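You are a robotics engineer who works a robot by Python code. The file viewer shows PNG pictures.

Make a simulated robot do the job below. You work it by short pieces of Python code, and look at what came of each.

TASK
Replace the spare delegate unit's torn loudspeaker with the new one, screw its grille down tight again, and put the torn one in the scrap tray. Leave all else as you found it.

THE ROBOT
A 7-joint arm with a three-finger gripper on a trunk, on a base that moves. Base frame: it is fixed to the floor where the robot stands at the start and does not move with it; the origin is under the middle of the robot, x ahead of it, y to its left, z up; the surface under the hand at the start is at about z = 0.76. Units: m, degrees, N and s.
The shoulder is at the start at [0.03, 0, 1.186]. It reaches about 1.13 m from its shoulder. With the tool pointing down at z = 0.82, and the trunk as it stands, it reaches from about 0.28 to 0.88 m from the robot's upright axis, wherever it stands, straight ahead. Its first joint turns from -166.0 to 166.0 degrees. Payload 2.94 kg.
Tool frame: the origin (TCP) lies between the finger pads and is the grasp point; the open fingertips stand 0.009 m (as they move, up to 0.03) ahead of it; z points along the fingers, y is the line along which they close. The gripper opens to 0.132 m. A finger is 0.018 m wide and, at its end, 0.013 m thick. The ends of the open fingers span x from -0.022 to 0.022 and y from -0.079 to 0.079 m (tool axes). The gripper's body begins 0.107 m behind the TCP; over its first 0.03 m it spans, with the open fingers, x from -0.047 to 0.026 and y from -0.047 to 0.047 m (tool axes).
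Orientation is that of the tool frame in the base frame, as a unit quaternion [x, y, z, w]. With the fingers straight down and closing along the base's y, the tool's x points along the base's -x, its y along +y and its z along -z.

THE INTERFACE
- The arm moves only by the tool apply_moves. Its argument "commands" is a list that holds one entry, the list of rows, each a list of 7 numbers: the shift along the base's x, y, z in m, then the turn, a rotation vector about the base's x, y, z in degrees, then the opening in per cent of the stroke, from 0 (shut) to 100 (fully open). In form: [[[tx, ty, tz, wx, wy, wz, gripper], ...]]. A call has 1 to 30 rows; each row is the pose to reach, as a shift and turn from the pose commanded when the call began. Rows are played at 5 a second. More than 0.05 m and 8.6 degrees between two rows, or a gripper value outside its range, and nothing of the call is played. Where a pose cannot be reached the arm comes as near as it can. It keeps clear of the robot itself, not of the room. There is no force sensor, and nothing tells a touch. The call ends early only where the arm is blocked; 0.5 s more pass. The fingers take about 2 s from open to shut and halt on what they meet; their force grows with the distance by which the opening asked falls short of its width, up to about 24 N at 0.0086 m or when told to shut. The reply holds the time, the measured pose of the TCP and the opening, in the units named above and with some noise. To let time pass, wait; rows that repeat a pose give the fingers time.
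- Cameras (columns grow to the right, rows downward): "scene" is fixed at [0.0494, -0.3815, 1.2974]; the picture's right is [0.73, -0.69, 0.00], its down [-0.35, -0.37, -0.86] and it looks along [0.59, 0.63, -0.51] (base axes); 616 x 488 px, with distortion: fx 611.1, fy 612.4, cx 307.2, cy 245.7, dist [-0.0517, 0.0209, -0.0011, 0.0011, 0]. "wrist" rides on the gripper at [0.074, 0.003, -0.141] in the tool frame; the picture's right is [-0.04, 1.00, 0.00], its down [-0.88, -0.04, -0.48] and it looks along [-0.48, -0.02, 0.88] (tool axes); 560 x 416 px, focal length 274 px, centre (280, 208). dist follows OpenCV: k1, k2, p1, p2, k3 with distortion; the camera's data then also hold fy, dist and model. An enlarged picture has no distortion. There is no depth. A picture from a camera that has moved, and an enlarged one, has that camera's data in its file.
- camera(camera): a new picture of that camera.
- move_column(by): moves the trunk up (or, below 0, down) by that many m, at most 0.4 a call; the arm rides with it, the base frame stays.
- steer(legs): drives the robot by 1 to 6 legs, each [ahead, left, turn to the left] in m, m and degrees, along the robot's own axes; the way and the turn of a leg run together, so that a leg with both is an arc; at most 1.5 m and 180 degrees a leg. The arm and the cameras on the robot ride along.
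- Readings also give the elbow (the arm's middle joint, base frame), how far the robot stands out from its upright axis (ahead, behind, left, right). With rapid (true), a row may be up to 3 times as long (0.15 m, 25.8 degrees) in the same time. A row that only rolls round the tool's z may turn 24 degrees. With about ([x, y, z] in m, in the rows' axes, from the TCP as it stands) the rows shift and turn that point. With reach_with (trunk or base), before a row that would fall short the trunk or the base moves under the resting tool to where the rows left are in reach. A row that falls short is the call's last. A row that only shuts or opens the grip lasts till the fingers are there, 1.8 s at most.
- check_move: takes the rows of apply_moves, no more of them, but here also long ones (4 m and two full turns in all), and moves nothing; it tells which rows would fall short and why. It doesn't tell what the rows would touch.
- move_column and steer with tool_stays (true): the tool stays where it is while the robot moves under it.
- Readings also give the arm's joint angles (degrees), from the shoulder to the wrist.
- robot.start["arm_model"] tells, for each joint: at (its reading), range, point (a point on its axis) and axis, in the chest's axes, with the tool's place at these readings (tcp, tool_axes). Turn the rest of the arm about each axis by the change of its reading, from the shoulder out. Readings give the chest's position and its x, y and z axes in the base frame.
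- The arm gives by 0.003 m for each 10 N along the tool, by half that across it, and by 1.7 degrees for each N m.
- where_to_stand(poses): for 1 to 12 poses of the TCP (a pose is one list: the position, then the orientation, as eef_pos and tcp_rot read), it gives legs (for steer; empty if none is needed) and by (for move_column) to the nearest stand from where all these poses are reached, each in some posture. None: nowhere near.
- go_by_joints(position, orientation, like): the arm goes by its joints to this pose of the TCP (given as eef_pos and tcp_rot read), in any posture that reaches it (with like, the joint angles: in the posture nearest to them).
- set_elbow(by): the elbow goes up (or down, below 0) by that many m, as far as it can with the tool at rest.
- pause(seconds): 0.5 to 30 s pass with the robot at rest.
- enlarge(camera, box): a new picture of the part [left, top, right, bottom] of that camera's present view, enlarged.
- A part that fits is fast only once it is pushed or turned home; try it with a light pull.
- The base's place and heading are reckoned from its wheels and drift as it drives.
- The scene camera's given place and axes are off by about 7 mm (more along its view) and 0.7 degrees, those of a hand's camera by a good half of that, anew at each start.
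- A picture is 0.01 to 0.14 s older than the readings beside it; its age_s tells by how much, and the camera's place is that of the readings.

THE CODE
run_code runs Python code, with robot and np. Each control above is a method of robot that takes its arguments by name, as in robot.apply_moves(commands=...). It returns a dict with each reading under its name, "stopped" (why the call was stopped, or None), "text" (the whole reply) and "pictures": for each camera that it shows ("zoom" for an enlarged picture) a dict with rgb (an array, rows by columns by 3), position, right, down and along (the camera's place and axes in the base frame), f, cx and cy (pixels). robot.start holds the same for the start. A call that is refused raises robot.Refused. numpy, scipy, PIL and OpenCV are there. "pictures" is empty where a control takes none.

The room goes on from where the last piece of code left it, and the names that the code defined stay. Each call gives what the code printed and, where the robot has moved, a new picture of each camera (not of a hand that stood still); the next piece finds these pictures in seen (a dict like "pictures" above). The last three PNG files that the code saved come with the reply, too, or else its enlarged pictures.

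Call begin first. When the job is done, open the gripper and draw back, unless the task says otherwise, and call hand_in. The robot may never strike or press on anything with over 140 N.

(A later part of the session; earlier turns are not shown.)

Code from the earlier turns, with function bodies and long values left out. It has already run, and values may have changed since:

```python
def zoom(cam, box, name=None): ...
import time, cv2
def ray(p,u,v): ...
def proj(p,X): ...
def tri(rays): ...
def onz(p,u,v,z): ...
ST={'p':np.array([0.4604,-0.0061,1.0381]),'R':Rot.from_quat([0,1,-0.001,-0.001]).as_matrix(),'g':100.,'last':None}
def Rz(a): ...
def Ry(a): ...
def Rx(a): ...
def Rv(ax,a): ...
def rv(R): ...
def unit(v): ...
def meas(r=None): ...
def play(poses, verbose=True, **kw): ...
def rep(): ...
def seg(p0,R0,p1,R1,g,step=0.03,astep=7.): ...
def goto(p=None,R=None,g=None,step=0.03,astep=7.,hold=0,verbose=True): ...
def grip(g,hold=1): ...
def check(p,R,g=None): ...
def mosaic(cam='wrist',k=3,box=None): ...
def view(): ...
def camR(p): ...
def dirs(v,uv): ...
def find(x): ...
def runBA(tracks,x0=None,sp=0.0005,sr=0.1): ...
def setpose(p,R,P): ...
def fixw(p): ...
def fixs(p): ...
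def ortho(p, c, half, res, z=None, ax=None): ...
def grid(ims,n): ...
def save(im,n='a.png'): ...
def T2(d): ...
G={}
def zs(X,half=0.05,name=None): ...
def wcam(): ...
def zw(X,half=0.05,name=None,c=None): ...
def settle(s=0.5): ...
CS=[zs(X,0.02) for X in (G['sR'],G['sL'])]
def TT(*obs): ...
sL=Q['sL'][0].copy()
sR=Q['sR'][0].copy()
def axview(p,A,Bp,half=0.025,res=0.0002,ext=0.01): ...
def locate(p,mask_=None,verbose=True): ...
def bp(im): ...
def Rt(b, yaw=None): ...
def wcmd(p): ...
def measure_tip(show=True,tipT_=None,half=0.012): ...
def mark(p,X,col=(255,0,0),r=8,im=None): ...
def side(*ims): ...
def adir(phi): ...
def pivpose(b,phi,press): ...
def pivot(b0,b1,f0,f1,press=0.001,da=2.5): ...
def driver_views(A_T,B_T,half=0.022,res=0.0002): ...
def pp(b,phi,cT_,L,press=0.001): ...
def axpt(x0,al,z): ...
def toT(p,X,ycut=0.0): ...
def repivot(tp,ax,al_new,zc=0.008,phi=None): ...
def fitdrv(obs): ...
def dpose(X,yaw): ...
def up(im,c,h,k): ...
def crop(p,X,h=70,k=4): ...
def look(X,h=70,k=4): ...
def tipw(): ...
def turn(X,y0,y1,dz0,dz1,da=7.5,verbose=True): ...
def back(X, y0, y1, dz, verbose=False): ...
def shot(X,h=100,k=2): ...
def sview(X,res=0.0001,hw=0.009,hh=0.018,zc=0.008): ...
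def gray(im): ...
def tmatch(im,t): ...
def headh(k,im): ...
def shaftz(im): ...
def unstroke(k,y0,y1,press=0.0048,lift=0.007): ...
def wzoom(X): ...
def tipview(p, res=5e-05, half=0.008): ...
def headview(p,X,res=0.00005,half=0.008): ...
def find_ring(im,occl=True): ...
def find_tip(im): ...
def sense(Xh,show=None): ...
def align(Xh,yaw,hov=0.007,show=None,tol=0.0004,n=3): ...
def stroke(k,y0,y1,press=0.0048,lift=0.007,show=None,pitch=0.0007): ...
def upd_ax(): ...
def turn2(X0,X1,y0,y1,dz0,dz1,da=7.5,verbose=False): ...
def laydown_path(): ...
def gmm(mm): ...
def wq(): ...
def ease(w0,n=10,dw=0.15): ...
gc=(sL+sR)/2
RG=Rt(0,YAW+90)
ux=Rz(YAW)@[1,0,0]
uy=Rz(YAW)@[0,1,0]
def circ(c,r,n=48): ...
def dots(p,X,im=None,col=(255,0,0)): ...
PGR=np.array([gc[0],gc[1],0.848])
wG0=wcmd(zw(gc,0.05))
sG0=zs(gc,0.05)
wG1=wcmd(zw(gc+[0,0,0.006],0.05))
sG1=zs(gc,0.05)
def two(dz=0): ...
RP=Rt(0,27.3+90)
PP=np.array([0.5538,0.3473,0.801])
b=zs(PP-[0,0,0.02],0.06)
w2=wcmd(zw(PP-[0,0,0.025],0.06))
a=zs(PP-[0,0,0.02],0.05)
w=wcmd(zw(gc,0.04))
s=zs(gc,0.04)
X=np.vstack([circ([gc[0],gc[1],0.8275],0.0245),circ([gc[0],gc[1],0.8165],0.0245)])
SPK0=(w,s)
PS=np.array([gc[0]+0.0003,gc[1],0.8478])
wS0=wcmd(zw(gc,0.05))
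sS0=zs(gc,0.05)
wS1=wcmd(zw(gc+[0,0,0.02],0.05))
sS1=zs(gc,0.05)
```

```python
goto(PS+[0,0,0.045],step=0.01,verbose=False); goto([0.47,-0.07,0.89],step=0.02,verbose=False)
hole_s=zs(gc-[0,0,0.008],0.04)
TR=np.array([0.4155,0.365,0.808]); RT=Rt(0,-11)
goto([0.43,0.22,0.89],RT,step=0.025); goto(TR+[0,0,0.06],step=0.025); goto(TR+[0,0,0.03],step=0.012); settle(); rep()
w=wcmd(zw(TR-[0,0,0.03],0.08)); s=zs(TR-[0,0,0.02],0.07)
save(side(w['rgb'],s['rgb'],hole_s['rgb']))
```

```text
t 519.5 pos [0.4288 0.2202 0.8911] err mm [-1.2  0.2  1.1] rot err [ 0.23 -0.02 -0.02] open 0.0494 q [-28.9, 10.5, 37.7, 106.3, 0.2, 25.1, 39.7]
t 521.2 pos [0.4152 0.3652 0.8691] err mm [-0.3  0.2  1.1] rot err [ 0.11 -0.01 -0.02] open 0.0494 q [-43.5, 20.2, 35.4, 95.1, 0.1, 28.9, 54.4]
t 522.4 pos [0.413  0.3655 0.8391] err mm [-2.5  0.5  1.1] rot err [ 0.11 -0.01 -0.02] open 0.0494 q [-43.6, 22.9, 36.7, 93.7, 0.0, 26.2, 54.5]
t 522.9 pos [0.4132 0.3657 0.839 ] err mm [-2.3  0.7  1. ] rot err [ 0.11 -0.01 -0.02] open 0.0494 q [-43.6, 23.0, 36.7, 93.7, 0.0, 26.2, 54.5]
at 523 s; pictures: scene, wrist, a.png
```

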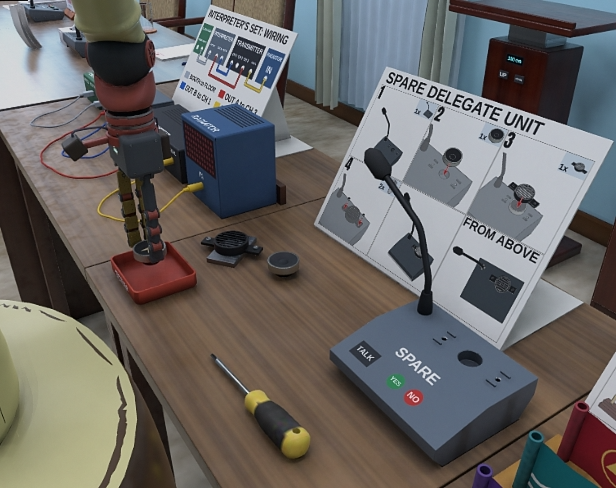

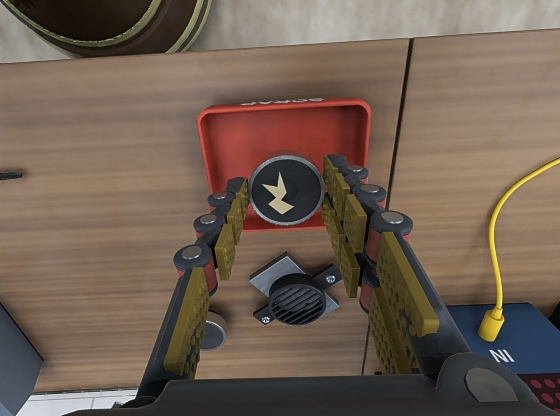

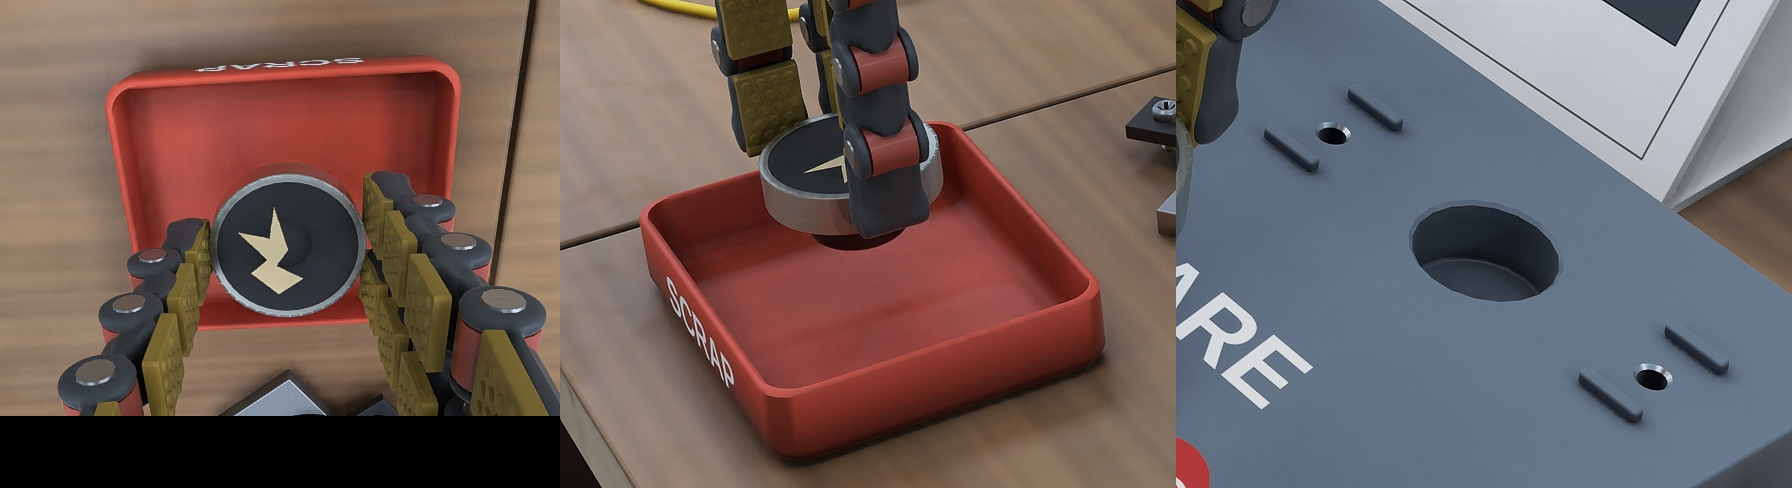

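```python
goto(TR+[0,0,0.005],step=0.006,verbose=False); goto(TR-[0,0,0.0005],step=0.0015); settle(); rep()
grip(gmm(60),2); settle(); goto(TR+[0,0,0.05],step=0.01); s=zs(TR-[0,0,0.02],0.07)
NS=G['spk'].copy()
goto([0.50,0.27,0.87],RG,g=gmm(72)); goto([NS[0],NS[1],0.86],step=0.02); goto([NS[0],NS[1],0.83],step=0.012); settle(); rep()
w=wcmd(zw(NS,0.04)); s2=zs(NS,0.04)
X=np.vstack([circ([NS[0],NS[1],0.786],0.025),circ([NS[0],NS[1],0.774],0.025)])
save(cv2.resize(side(dots(w,X),dots(s2,X)),None,fx=1.4,fy=1.4)); save(s['rgb'],'b.png')
```

```text
t 526.1 pos [0.4152 0.3653 0.8104] err mm [-0.3  0.3  2.9] rot err [ 0.23 -0.02 -0.02] open 0.0494 q [-43.5, 25.9, 37.8, 92.0, 0.1, 23.8, 54.3]
t 526.6 pos [0.4153 0.3654 0.8104] err mm [-0.2  0.4  2.9] rot err [ 0.13  0.1  -0.02] open 0.0494 q [-43.5, 26.0, 37.7, 91.9, 0.1, 23.9, 54.3]
t 527.6 pos [0.4152 0.3651 0.8085] err mm [-0.3  0.1  1. ] rot err [ 0.13  0.1  -0.02] open 0.0597 q [-43.5, 26.1, 37.8, 92.0, 0.1, 23.8, 54.3]
t 529.8 pos [0.4136 0.3658 0.8576] err mm [-1.9  0.8 -0.4] rot err [ 0.13  0.1  -0.02] open 0.0597 q [-43.5, 21.1, 36.0, 94.5, 0.1, 28.0, 54.3]
t 532.7 pos [0.499  0.2694 0.8708] err mm [-1.  -0.6  0.8] rot err [0.01 0.16 0.17] open 0.0716 q [-29.8, 21.2, 35.1, 93.0, 0.4, 30.7, -50.5]
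t 534.0 pos [0.5732 0.2399 0.8601] err mm [-0.1 -0.5  0.1] rot err [-0.04  0.41  0.01] open 0.0716 q [-23.8, 28.1, 32.5, 84.9, 0.3, 34.5, -56.3]
t 535.0 pos [0.5728 0.2415 0.8317] err mm [-0.5  1.1  1.7] rot err [-0.06  0.25 -0.08] open 0.0716 q [-23.9, 30.8, 33.5, 83.6, 0.2, 32.1, -56.0]
t 535.5 pos [0.5723 0.2398 0.83  ] err mm [-1.  -0.6  0. ] rot err [-0.06  0.25 -0.08] open 0.0716 q [-23.8, 30.7, 33.5, 83.7, 0.2, 32.0, -56.1]
at 535 s; pictures: scene, wrist, a.png, b.png
```

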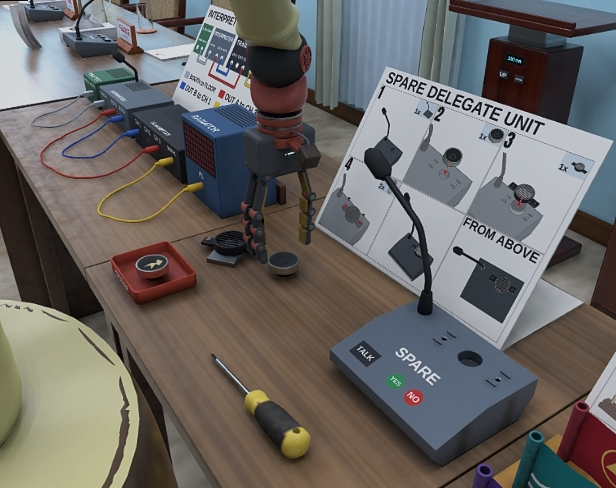

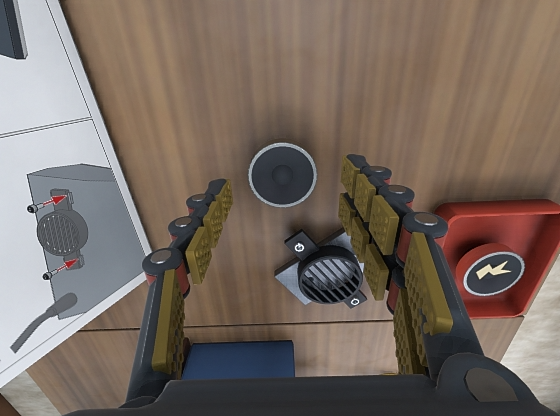

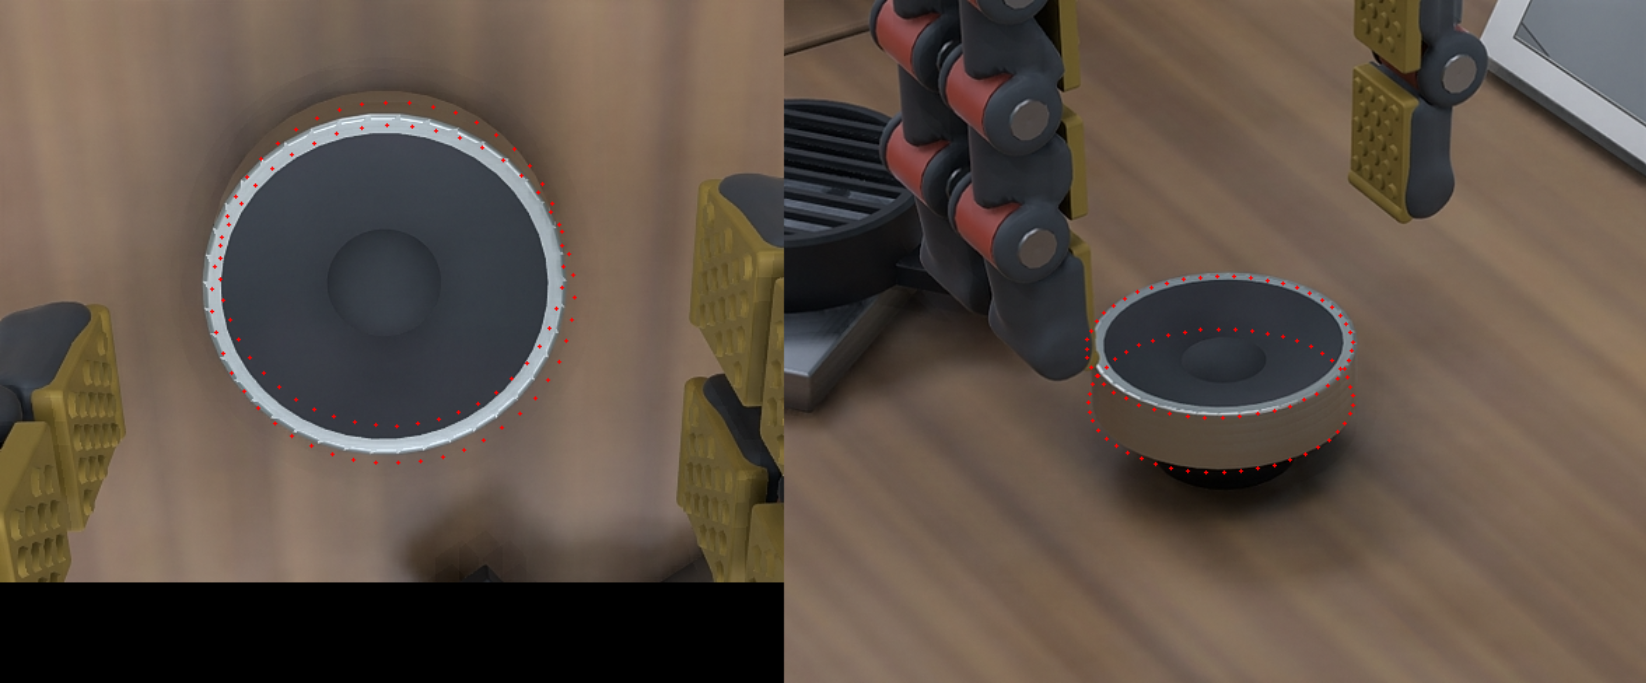

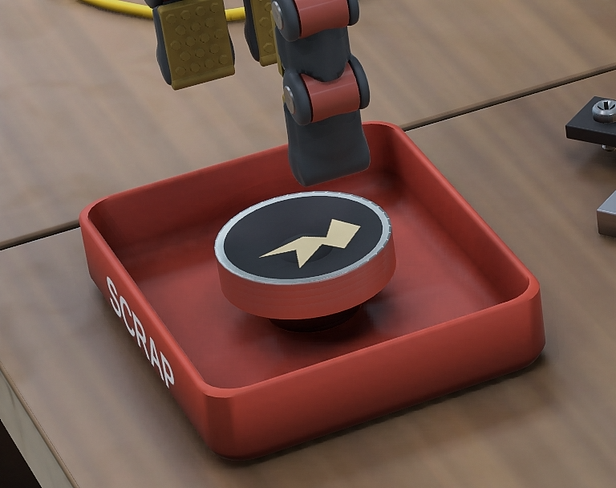

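```python
PN=np.array([NS[0],NS[1],0.8055])+ux*0.0013-uy*0.0007
goto(PN+[0,0,0.006],step=0.008,verbose=False); goto(PN,step=0.003); settle()
grip(gmm(56)); grip(gmm(44),2); settle(); rep()
goto(PN+[0,0,0.02],step=0.005,verbose=False); goto([0.50,0.20,0.89],step=0.02,verbose=False); goto([0.475,-0.08,0.895],step=0.025,verbose=False); goto(PS+[0,0,0.045],step=0.02,verbose=False)
goto(PS+[0,0,0.02],step=0.008); settle(); rep()
wS2=wcmd(zw(gc+[0,0,0.02],0.05)); sS2=zs(gc,0.05)
save(np.vstack([side(wS1['rgb'],sS1['rgb']),side(wS2['rgb'],sS2['rgb'])]))
save(side((wS1['rgb']//2+wS2['rgb']//2),(sS1['rgb']//2+sS2['rgb']//2)),'b.png')
```

```text
t 537.3 pos [0.5739 0.2411 0.8061] err mm [-0.5  1.6  0.6] rot err [-0.06  0.25 -0.08] open 0.0716 q [-23.7, 33.1, 34.2, 82.3, 0.2, 30.3, -56.2]
t 538.8 pos [0.5739 0.2411 0.8064] err mm [-0.5  1.6  0.9] rot err [-0.13  0.34 -0.08] open 0.0557 q [-23.7, 33.1, 34.1, 82.3, 0.1, 30.4, -56.1]
t 539.8 pos [0.5734 0.2397 0.8067] err mm [-1.   0.2  1.2] rot err [ 0.01  0.16 -0.08] open 0.0491 q [-23.7, 33.0, 34.2, 82.5, 0.3, 30.1, -56.4]
t 540.3 pos [0.5734 0.2397 0.8067] err mm [-1.   0.2  1.2] rot err [ 0.01  0.16 -0.08] open 0.0491 q [-23.7, 33.0, 34.2, 82.5, 0.3, 30.1, -56.4]
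t 550.4 pos [ 0.5591 -0.1097  0.8685] err mm [-0.   0.5  0.7] rot err [ 0.09  0.07 -0.08] open 0.0491 q [11.9, 20.9, 35.9, 92.7, 0.2, 30.3, -91.9]
t 550.9 pos [ 0.559  -0.1097  0.8685] err mm [-0.1  0.5  0.7] rot err [ 0.09  0.07 -0.08] open 0.0491 q [11.9, 20.9, 35.9, 92.7, 0.2, 30.4, -91.9]
at 551 s; pictures: scene, wrist, a.png, b.png
```

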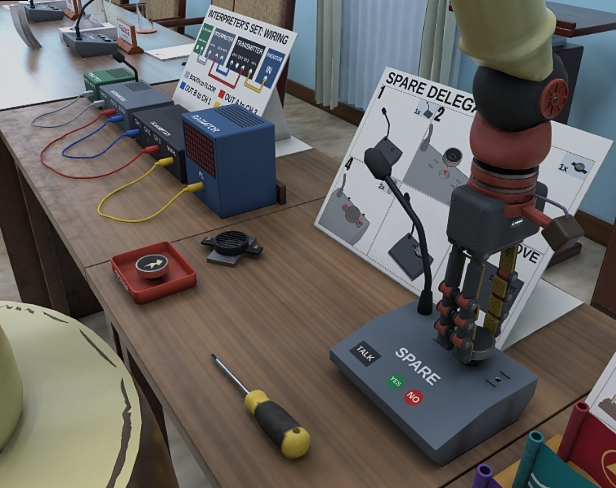

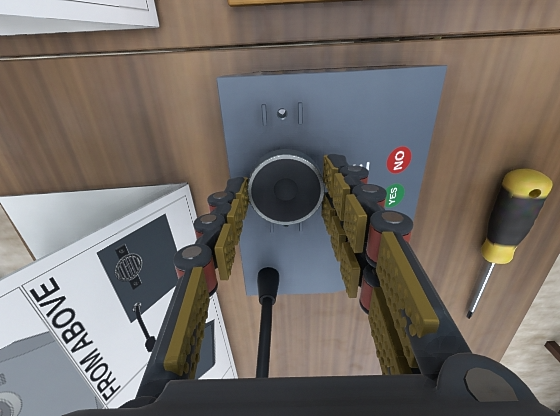

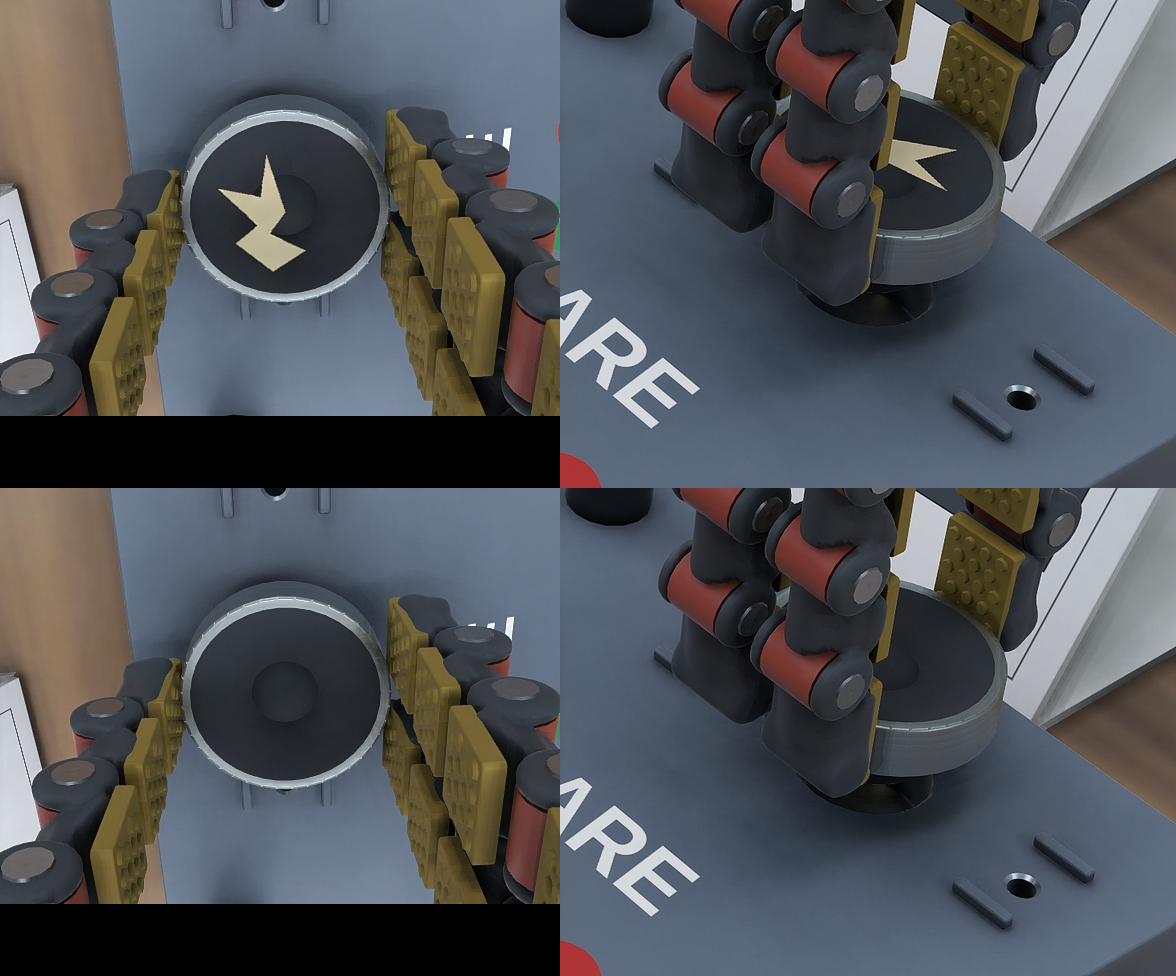

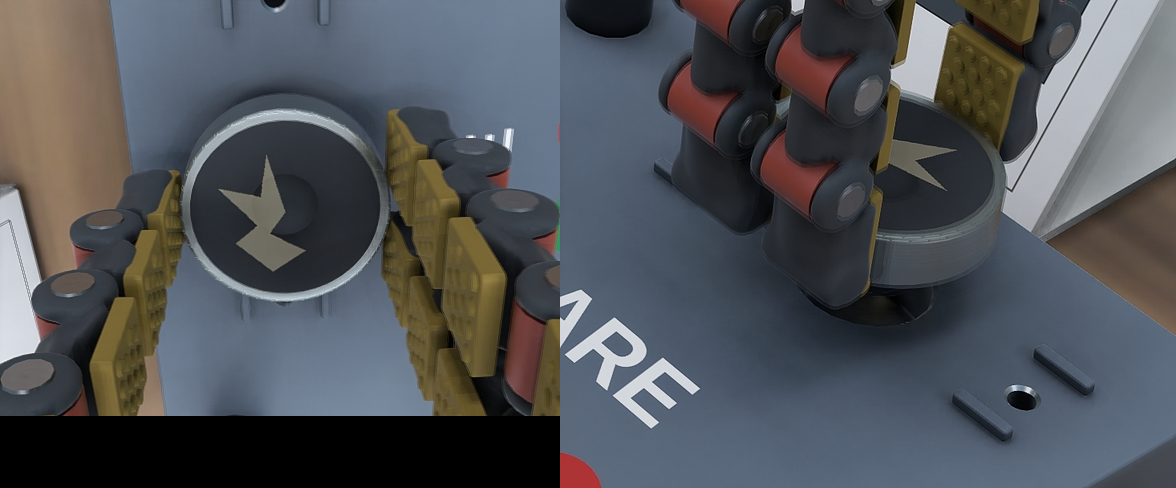

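```python
goto(PS+[0,0,0.009],step=0.0015); settle(); a=zs(gc,0.05); ez=meas()[0][2]-ST['p'][2]
if ez<0.0035:
    goto(PS+[0,0,0.0],step=0.0015); settle(); rep()
b=zs(gc,0.05)
save(side(a['rgb'],b['rgb'],sS0['rgb']))
```

```text
t 552.7 pos [ 0.5579 -0.1102  0.8584] err mm [-1.2 -0.   1.6] rot err [ 0.16 -0.01 -0.08] open 0.0491 q [12.0, 21.9, 36.4, 92.3, 0.3, 29.3, -92.0]
t 555.0 pos [ 0.5571 -0.111   0.8499] err mm [-2.  -0.8  2.1] rot err [ 0.    0.   -0.08] open 0.0491 q [12.0, 22.6, 36.7, 91.9, 0.2, 28.6, -91.9]
t 555.5 pos [ 0.5572 -0.111   0.8499] err mm [-1.9 -0.8  2.1] rot err [ 0.    0.   -0.08] open 0.0491 q [11.9, 22.6, 36.7, 91.9, 0.1, 28.6, -91.9]
at 556 s; pictures: scene, wrist, a.png
```

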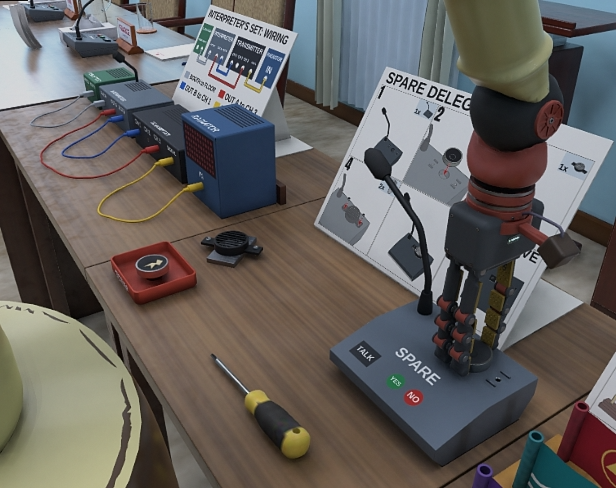

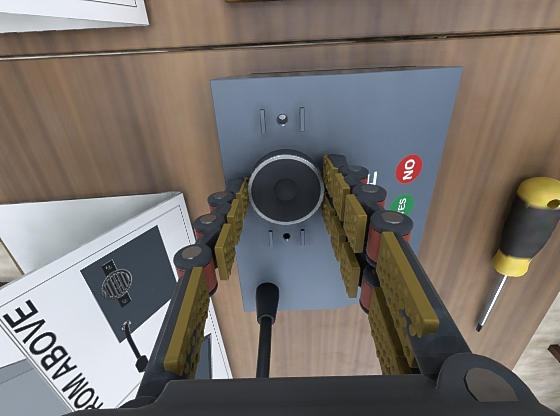

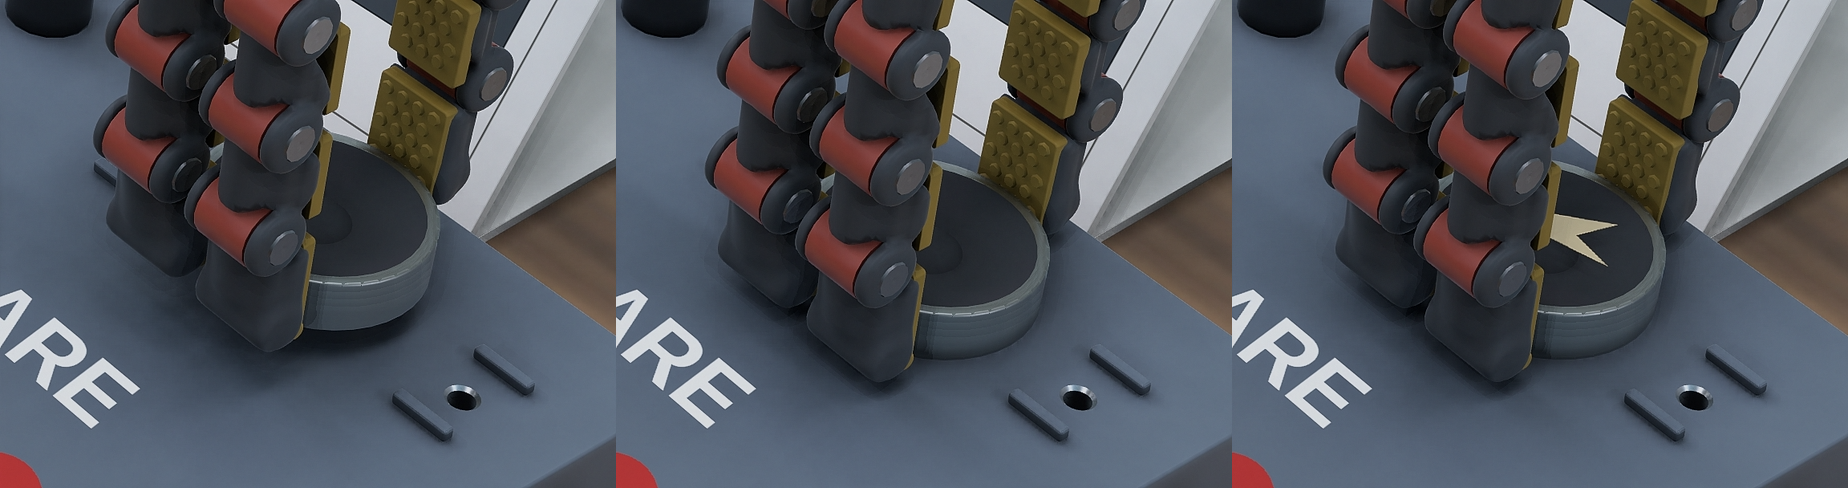

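```python
grip(gmm(72),2); settle(); goto([gc[0],gc[1],0.872],step=0.006); settle()
w=wcmd(zw(gc,0.04)); s=zs(gc,0.04); save(side(w['rgb']//2+SPK0[0]['rgb']//2,s['rgb']//2+SPK0[1]['rgb']//2),'b.png')
goto([gc[0],gc[1],0.90],verbose=False); goto([0.475,-0.08,0.90],verbose=False); goto([0.48,0.22,0.88],verbose=False); goto(PP+[0,0,0.05],RP,verbose=False)
goto(PP+[0,0,0.006],step=0.01,verbose=False); goto(PP,step=0.003); settle()
grip(gmm(62)); grip(gmm(51),2); settle(); rep()
goto(PP+[0,0,0.02],step=0.003); settle()
w=wcmd(zw(ST['p']-[0,0,0.0224],0.05))
save(side(w['rgb'],wG1['rgb']))
```

```text
t 556.7 pos [ 0.5584 -0.1103  0.849 ] err mm [-0.7 -0.1  1.2] rot err [ 0.01  0.16 -0.08] open 0.0716 q [11.9, 22.7, 36.7, 91.9, 0.1, 28.6, -91.8]
t 558.6 pos [ 0.5577 -0.1108  0.8722] err mm [-1.1 -0.6  0.2] rot err [ 0.01  0.16 -0.08] open 0.0716 q [11.9, 20.4, 35.8, 93.0, 0.1, 30.7, -91.8]
t 569.0 pos [0.5534 0.3479 0.8007] err mm [-0.4  0.6 -0.3] rot err [-0.08  0.32 -0.13] open 0.0716 q [-33.5, 37.0, 32.9, 76.4, 0.2, 33.6, -83.8]
t 570.3 pos [0.5539 0.3467 0.8013] err mm [ 0.1 -0.6  0.3] rot err [-0.17  0.37 -0.13] open 0.0612 q [-33.5, 37.0, 32.9, 76.4, 0.2, 33.7, -83.8]
t 571.5 pos [0.5542 0.3469 0.8014] err mm [ 0.4 -0.4  0.4] rot err [-0.17  0.37 -0.13] open 0.0571 q [-33.5, 37.1, 32.8, 76.3, 0.1, 33.8, -83.8]
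t 572.0 pos [0.5542 0.3469 0.8014] err mm [ 0.4 -0.4  0.4] rot err [-0.17  0.37 -0.13] open 0.0571 q [-33.5, 37.1, 32.8, 76.3, 0.1, 33.8, -83.8]
t 573.9 pos [0.5521 0.3478 0.8225] err mm [-1.7  0.5  1.5] rot err [-0.14  0.22 -0.23] open 0.0571 q [-33.5, 35.2, 32.4, 77.3, 0.1, 35.2, -83.7]
at 574 s; pictures: scene, wrist, b.png, a.png
```

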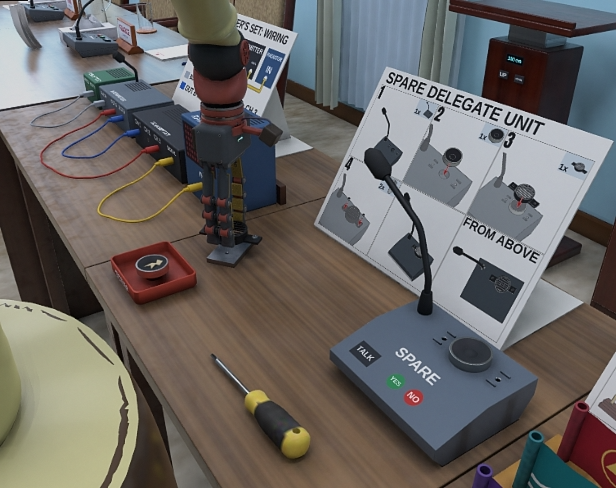

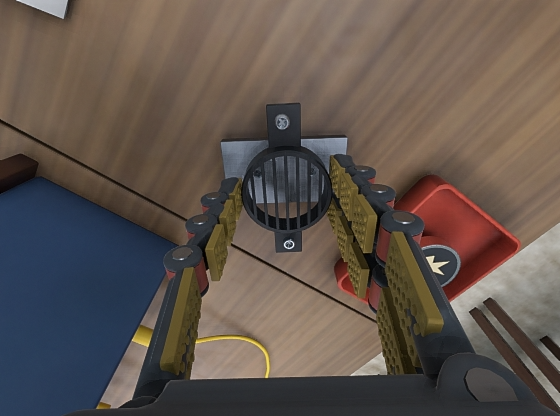

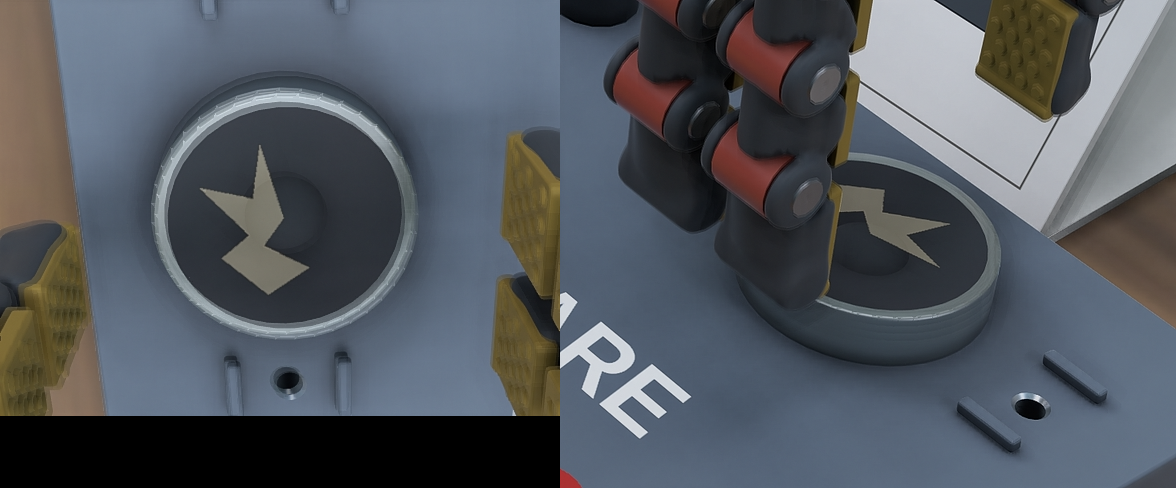

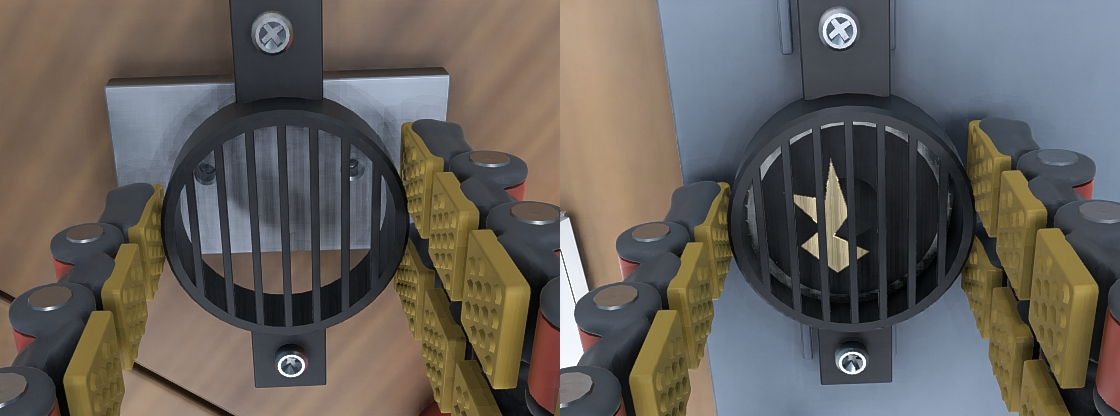

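```python
goto(PP+[0,0,0.05],step=0.01,verbose=False); goto([0.48,0.22,0.885],RG,step=0.02,astep=4,verbose=False); goto([0.475,-0.08,0.895],step=0.02,verbose=False); goto(PGR+[0,0,0.045],step=0.015,verbose=False)
goto(PGR+[0,0,0.015],step=0.008); settle(); rep()
AX=(uy*-1,ux*-1)
def shift(a,b,m=30):
    t=b[m:-m,m:-m]; r=cv2.matchTemplate(gray(a),gray(t),cv2.TM_CCOEFF_NORMED); _,mx,_,(c,r_)=cv2.minMaxLoc(r); return np.array([c-m,r_-m]),mx
def grille_off(dz):
    w=wcmd(zw(gc+[0,0,dz/2],0.062)); s=zs(gc,0.05); out={}; ims=[]
    for nm,pr,c0,d,hw in (('tabR',wG0,sR*[1,1,0]+[0,0,0.8215],dz,0.013),('tabL',wG0,sL*[1,1,0]+uy*0.004+[0,0,0.8215],dz,0.013),('ring',wG0,gc*[1,1,0]+[0,0,0.8325],dz,0.03),
                       ('deck',wG0,gc*[1,1,0]+ux*0.034-uy*0.035+[0,0,0.8165],0,0.012)):
        a=ortho(w,c0+[0,0,d],hw,0.0001,ax=AX); b=ortho(pr,c0,hw,0.0001,ax=AX); ims.append(cv2.resize(a//2+b//2,(300,300)))
        sh_,mx=shift(a,b); print(nm,'d(ux,uy) mm',-sh_[::-1]*0.1,round(mx,2))
    c0=sR*[1,1,0]+[0,0,0.8215]; a=ortho(s,c0+[0,0,dz],0.014,0.0001,ax=AX); b=ortho(sG0,c0,0.014,0.0001,ax=AX); ims.append(cv2.resize(a//2+b//2,(300,300)))
    return w,s,np.hstack(ims)
w,s,im=grille_off(0.015); save(im); save(cv2.resize(side(w['rgb'],s['rgb']),None,fx=1.4,fy=1.4),'b.png')
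```

```text
t 585.8 pos [ 0.5577 -0.11    0.8634] err mm [-1.1  0.2  0.4] rot err [0.   0.   0.01] open 0.0571 q [11.9, 21.2, 37.3, 91.8, 0.1, 29.5, -92.0]
t 586.4 pos [ 0.5588 -0.1099  0.8637] err mm [-0.   0.3  0.7] rot err [0.   0.   0.01] open 0.0571 q [11.9, 21.4, 37.2, 91.6, 0.1, 29.6, -91.9]
tabR d(ux,uy) mm [ 1. -1.] 0.76
tabL d(ux,uy) mm [-0.8 -1.9] 0.82
ring d(ux,uy) mm [ 0.  -2.2] 0.3
deck d(ux,uy) mm [-0.1 -3. ] 0.94
at 586 s; pictures: scene, wrist, a.png, b.png
```

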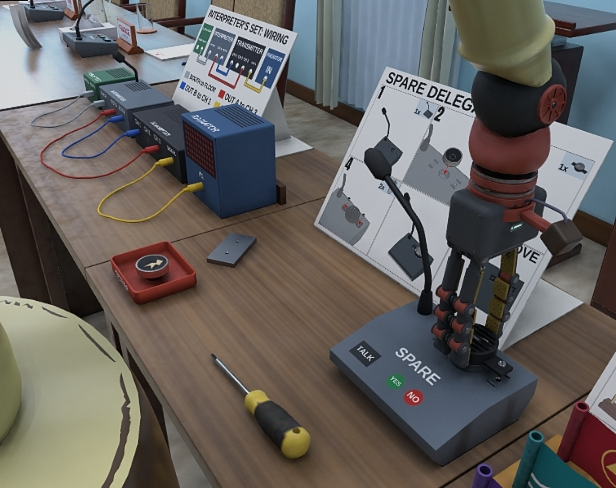

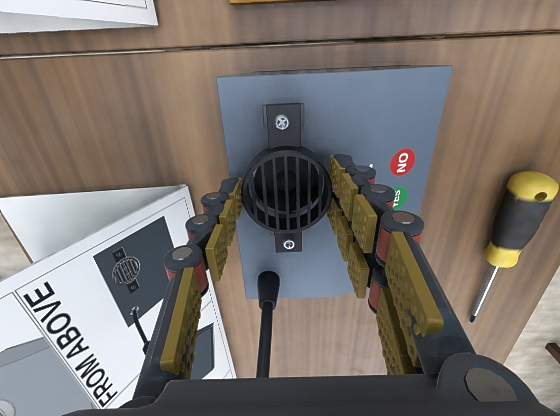

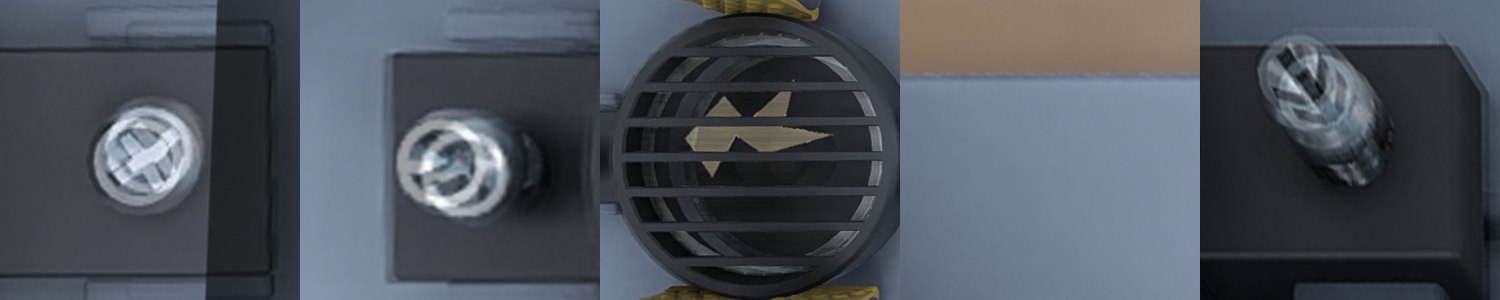

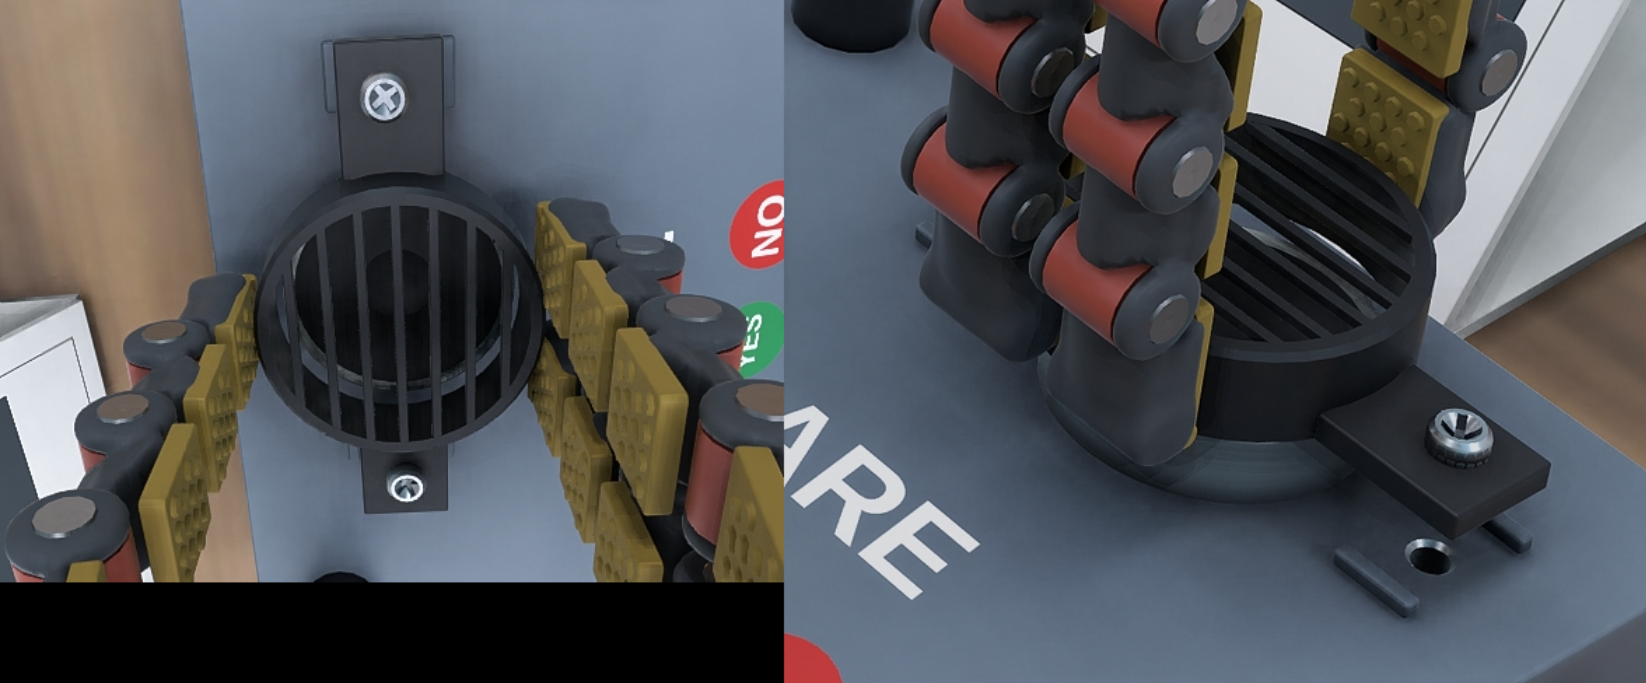

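```python
goto(PGR+[0,0,0.006],step=0.0015); settle(); rep()
wa=wcmd(zw(gc+[0,0,0.006],0.05)); sa=zs(gc,0.05)
save(np.vstack([side(wa['rgb'],sa['rgb']),side(wa['rgb']//2+wG1['rgb']//2,sa['rgb']//2+sG1['rgb']//2)]))
```

```text
t 587.9 pos [ 0.558  -0.1093  0.8537] err mm [-0.8  0.9 -0.3] rot err [0.   0.   0.01] open 0.0571 q [11.9, 22.0, 37.6, 91.4, 0.1, 28.7, -91.9]
t 588.4 pos [ 0.5579 -0.1093  0.8538] err mm [-0.9  0.9 -0.2] rot err [0.   0.   0.01] open 0.0571 q [11.9, 22.0, 37.6, 91.4, 0.1, 28.7, -92.0]
at 588 s; pictures: scene, wrist, a.png
```

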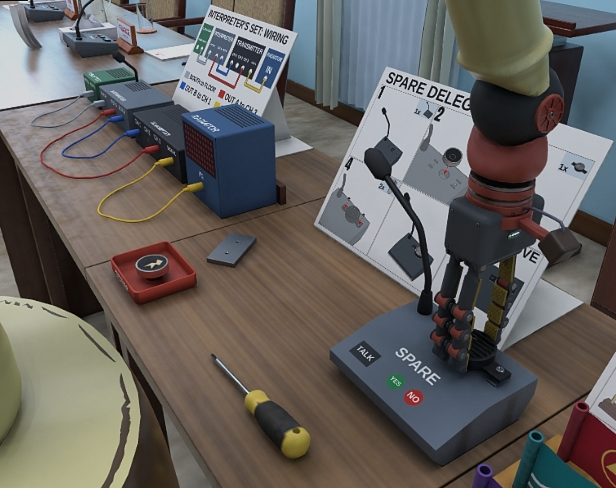

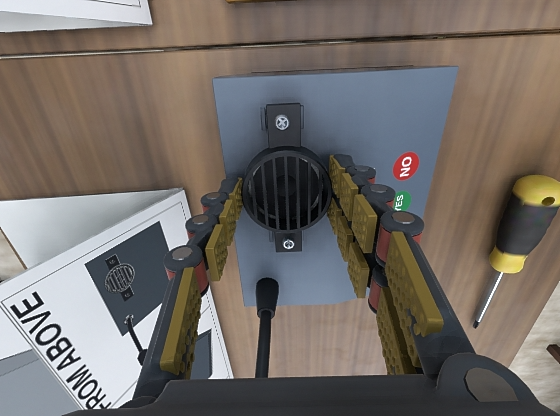

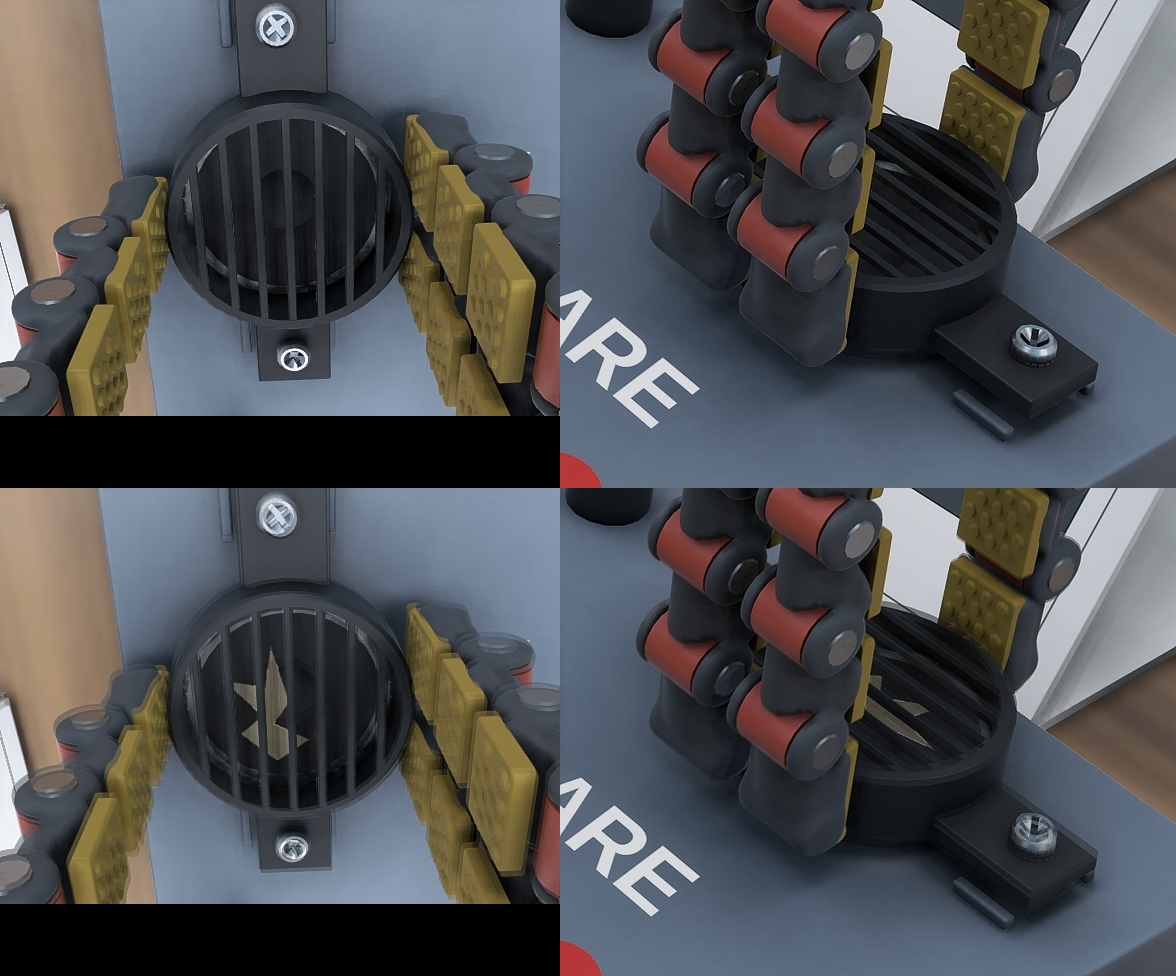

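```python
PG2=PGR+ux*0.0007
goto(PG2+[0,0,0.006],hold=1,verbose=False); goto(PG2+[0,0,0.0025],step=0.001); settle(); rep()
def tabs(h=130):
    XR_=sR+[0,0,0.001]; XL_=sL+[0,0,0.001]
    return np.hstack([crop(wzoom(XR_),XR_,170,1)['rgb'],crop(zs(XR_,0.005),XR_,85,2)['rgb'],crop(wzoom(XL_),XL_,170,1)['rgb']])
a=tabs()
goto(PG2+[0,0,0.0],step=0.001); settle(); rep(); b=tabs()
save(cv2.resize(np.vstack([a,b]),None,fx=1.5,fy=1.5))
```

```text
t 589.9 pos [ 0.5594 -0.1115  0.8505] err mm [-0.1 -1.2  0. ] rot err [0.18 0.15 0.01] open 0.0571 q [11.9, 22.6, 37.7, 91.0, 0.3, 28.7, -92.1]
t 590.4 pos [ 0.5587 -0.1101  0.8516] err mm [-0.8  0.2  1.1] rot err [0.   0.   0.01] open 0.0571 q [11.9, 22.5, 37.8, 91.1, 0.2, 28.4, -91.9]
t 591.1 pos [ 0.5586 -0.1112  0.8491] err mm [-0.9 -0.9  1.1] rot err [ 0.07 -0.09 -0.08] open 0.0571 q [11.9, 22.6, 37.8, 91.0, 0.2, 28.2, -91.9]
t 591.6 pos [ 0.5585 -0.1112  0.849 ] err mm [-1.  -0.9  1. ] rot err [ 0.    0.   -0.08] open 0.0571 q [11.9, 22.6, 37.9, 91.1, 0.2, 28.2, -91.9]
at 592 s; pictures: scene, wrist, a.png
```

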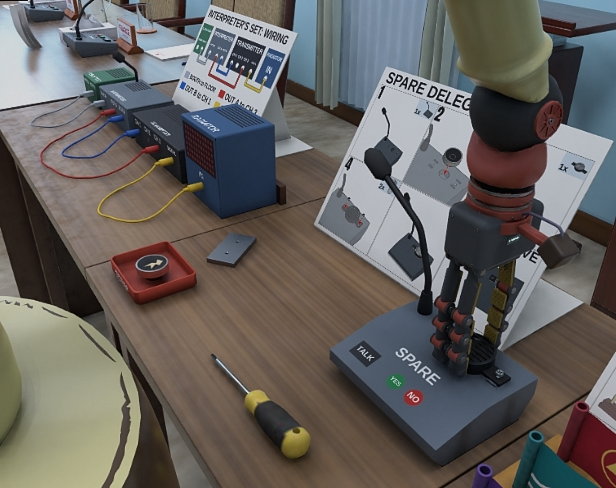

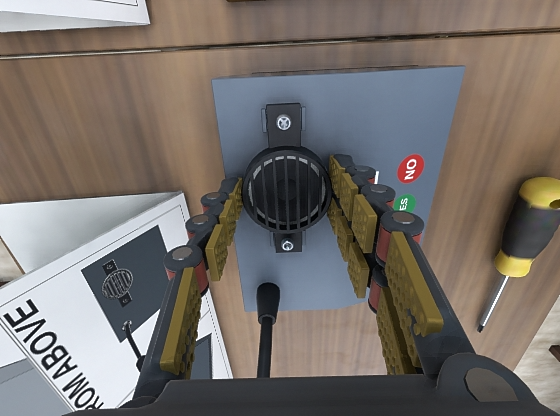

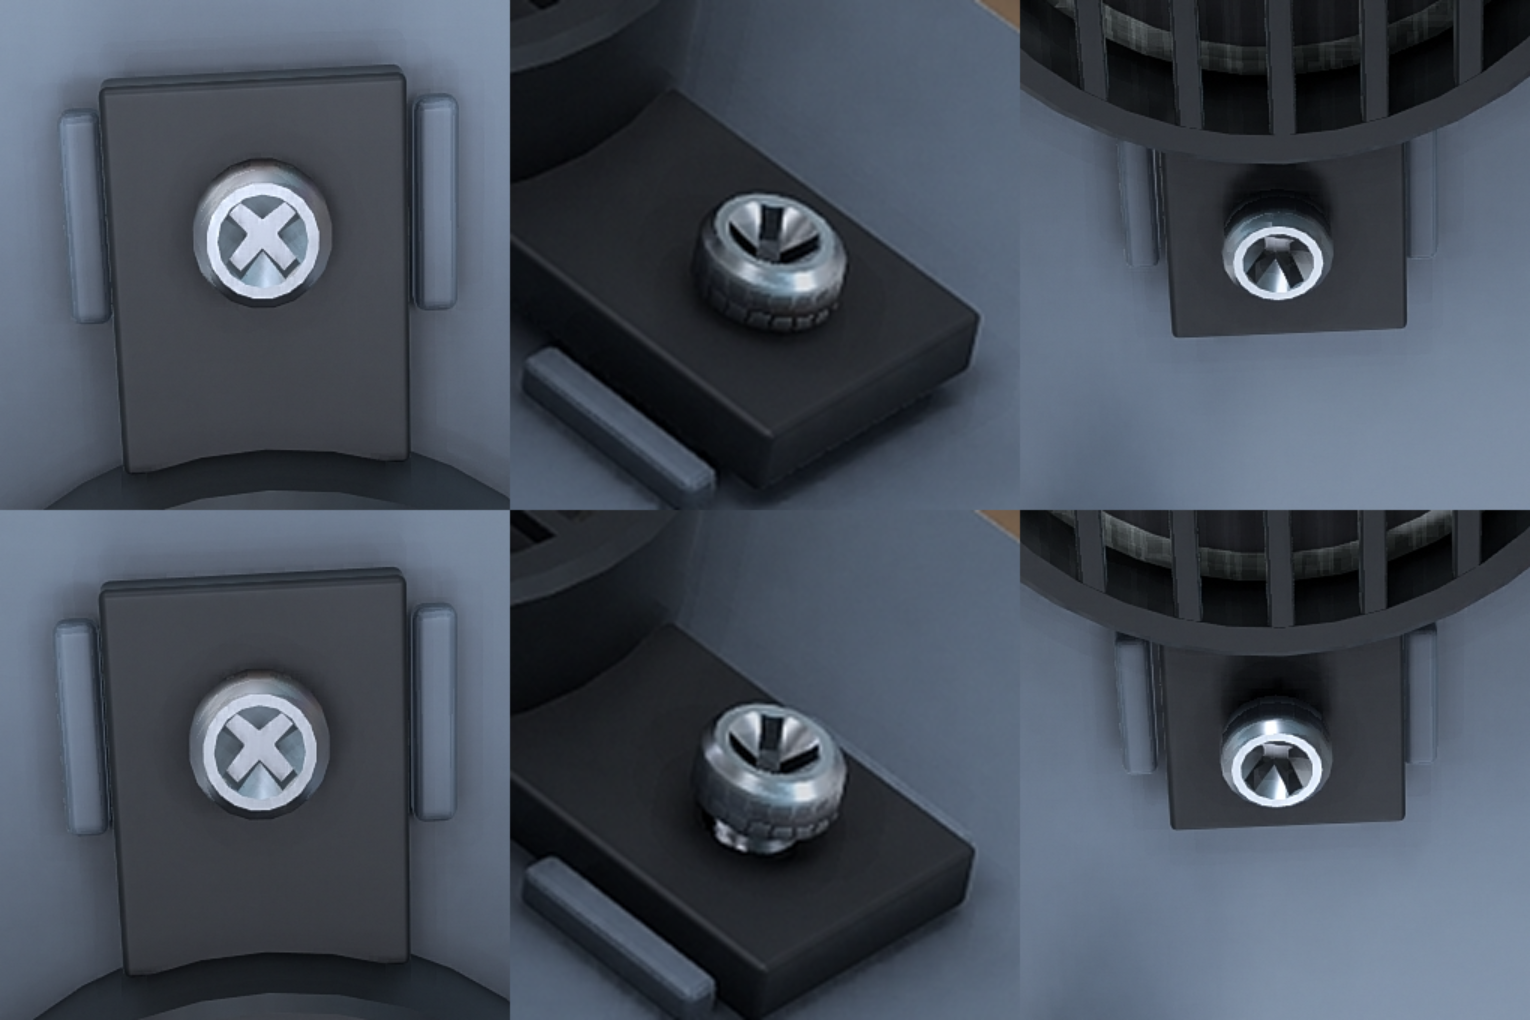

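```python
goto(PG2-[0,0,0.0011],hold=1); grip(gmm(75),2); settle()
goto([gc[0],gc[1],0.875],step=0.006); settle(); b=tabs()
goto([gc[0],gc[1],0.91],verbose=False); goto([0.45,0.0,0.93],verbose=False); settle()
n0=[zs(X,0.02) for X in (G['sR'],G['sL'])]
save(cv2.resize(b,None,fx=1.5,fy=1.5),'b.png'); save(np.vstack([side(n0[0]['rgb'],n0[1]['rgb']),side(n0[0]['rgb']//2+CS[0]['rgb']//2,n0[1]['rgb']//2+CS[1]['rgb']//2)]))
print(headh('L',sview(sL)),headh('R',sview(sR)))
```

```text
t 592.1 pos [ 0.5585 -0.1113  0.8486] err mm [-1.  -1.   1.7] rot err [ 0.    0.   -0.08] open 0.0571 q [11.9, 22.7, 37.8, 90.9, 0.1, 28.2, -91.8]
t 593.3 pos [ 0.5597 -0.1097  0.8471] err mm [0.2 0.6 0.2] rot err [ 0.09  0.07 -0.08] open 0.0752 q [11.9, 22.9, 37.8, 90.8, 0.1, 28.3, -91.7]
t 595.2 pos [ 0.5588 -0.1091  0.8758] err mm [-0.   1.1  0.8] rot err [ 0.    0.   -0.08] open 0.0752 q [11.9, 20.2, 36.8, 92.2, 0.1, 30.6, -91.7]
(0.0033, 0.0, 0.9245738387107849) (0.0030800000000000003, -0.00030000000000000003, 0.7929167151451111)
at 599 s; pictures: scene, wrist, b.png, a.png
```

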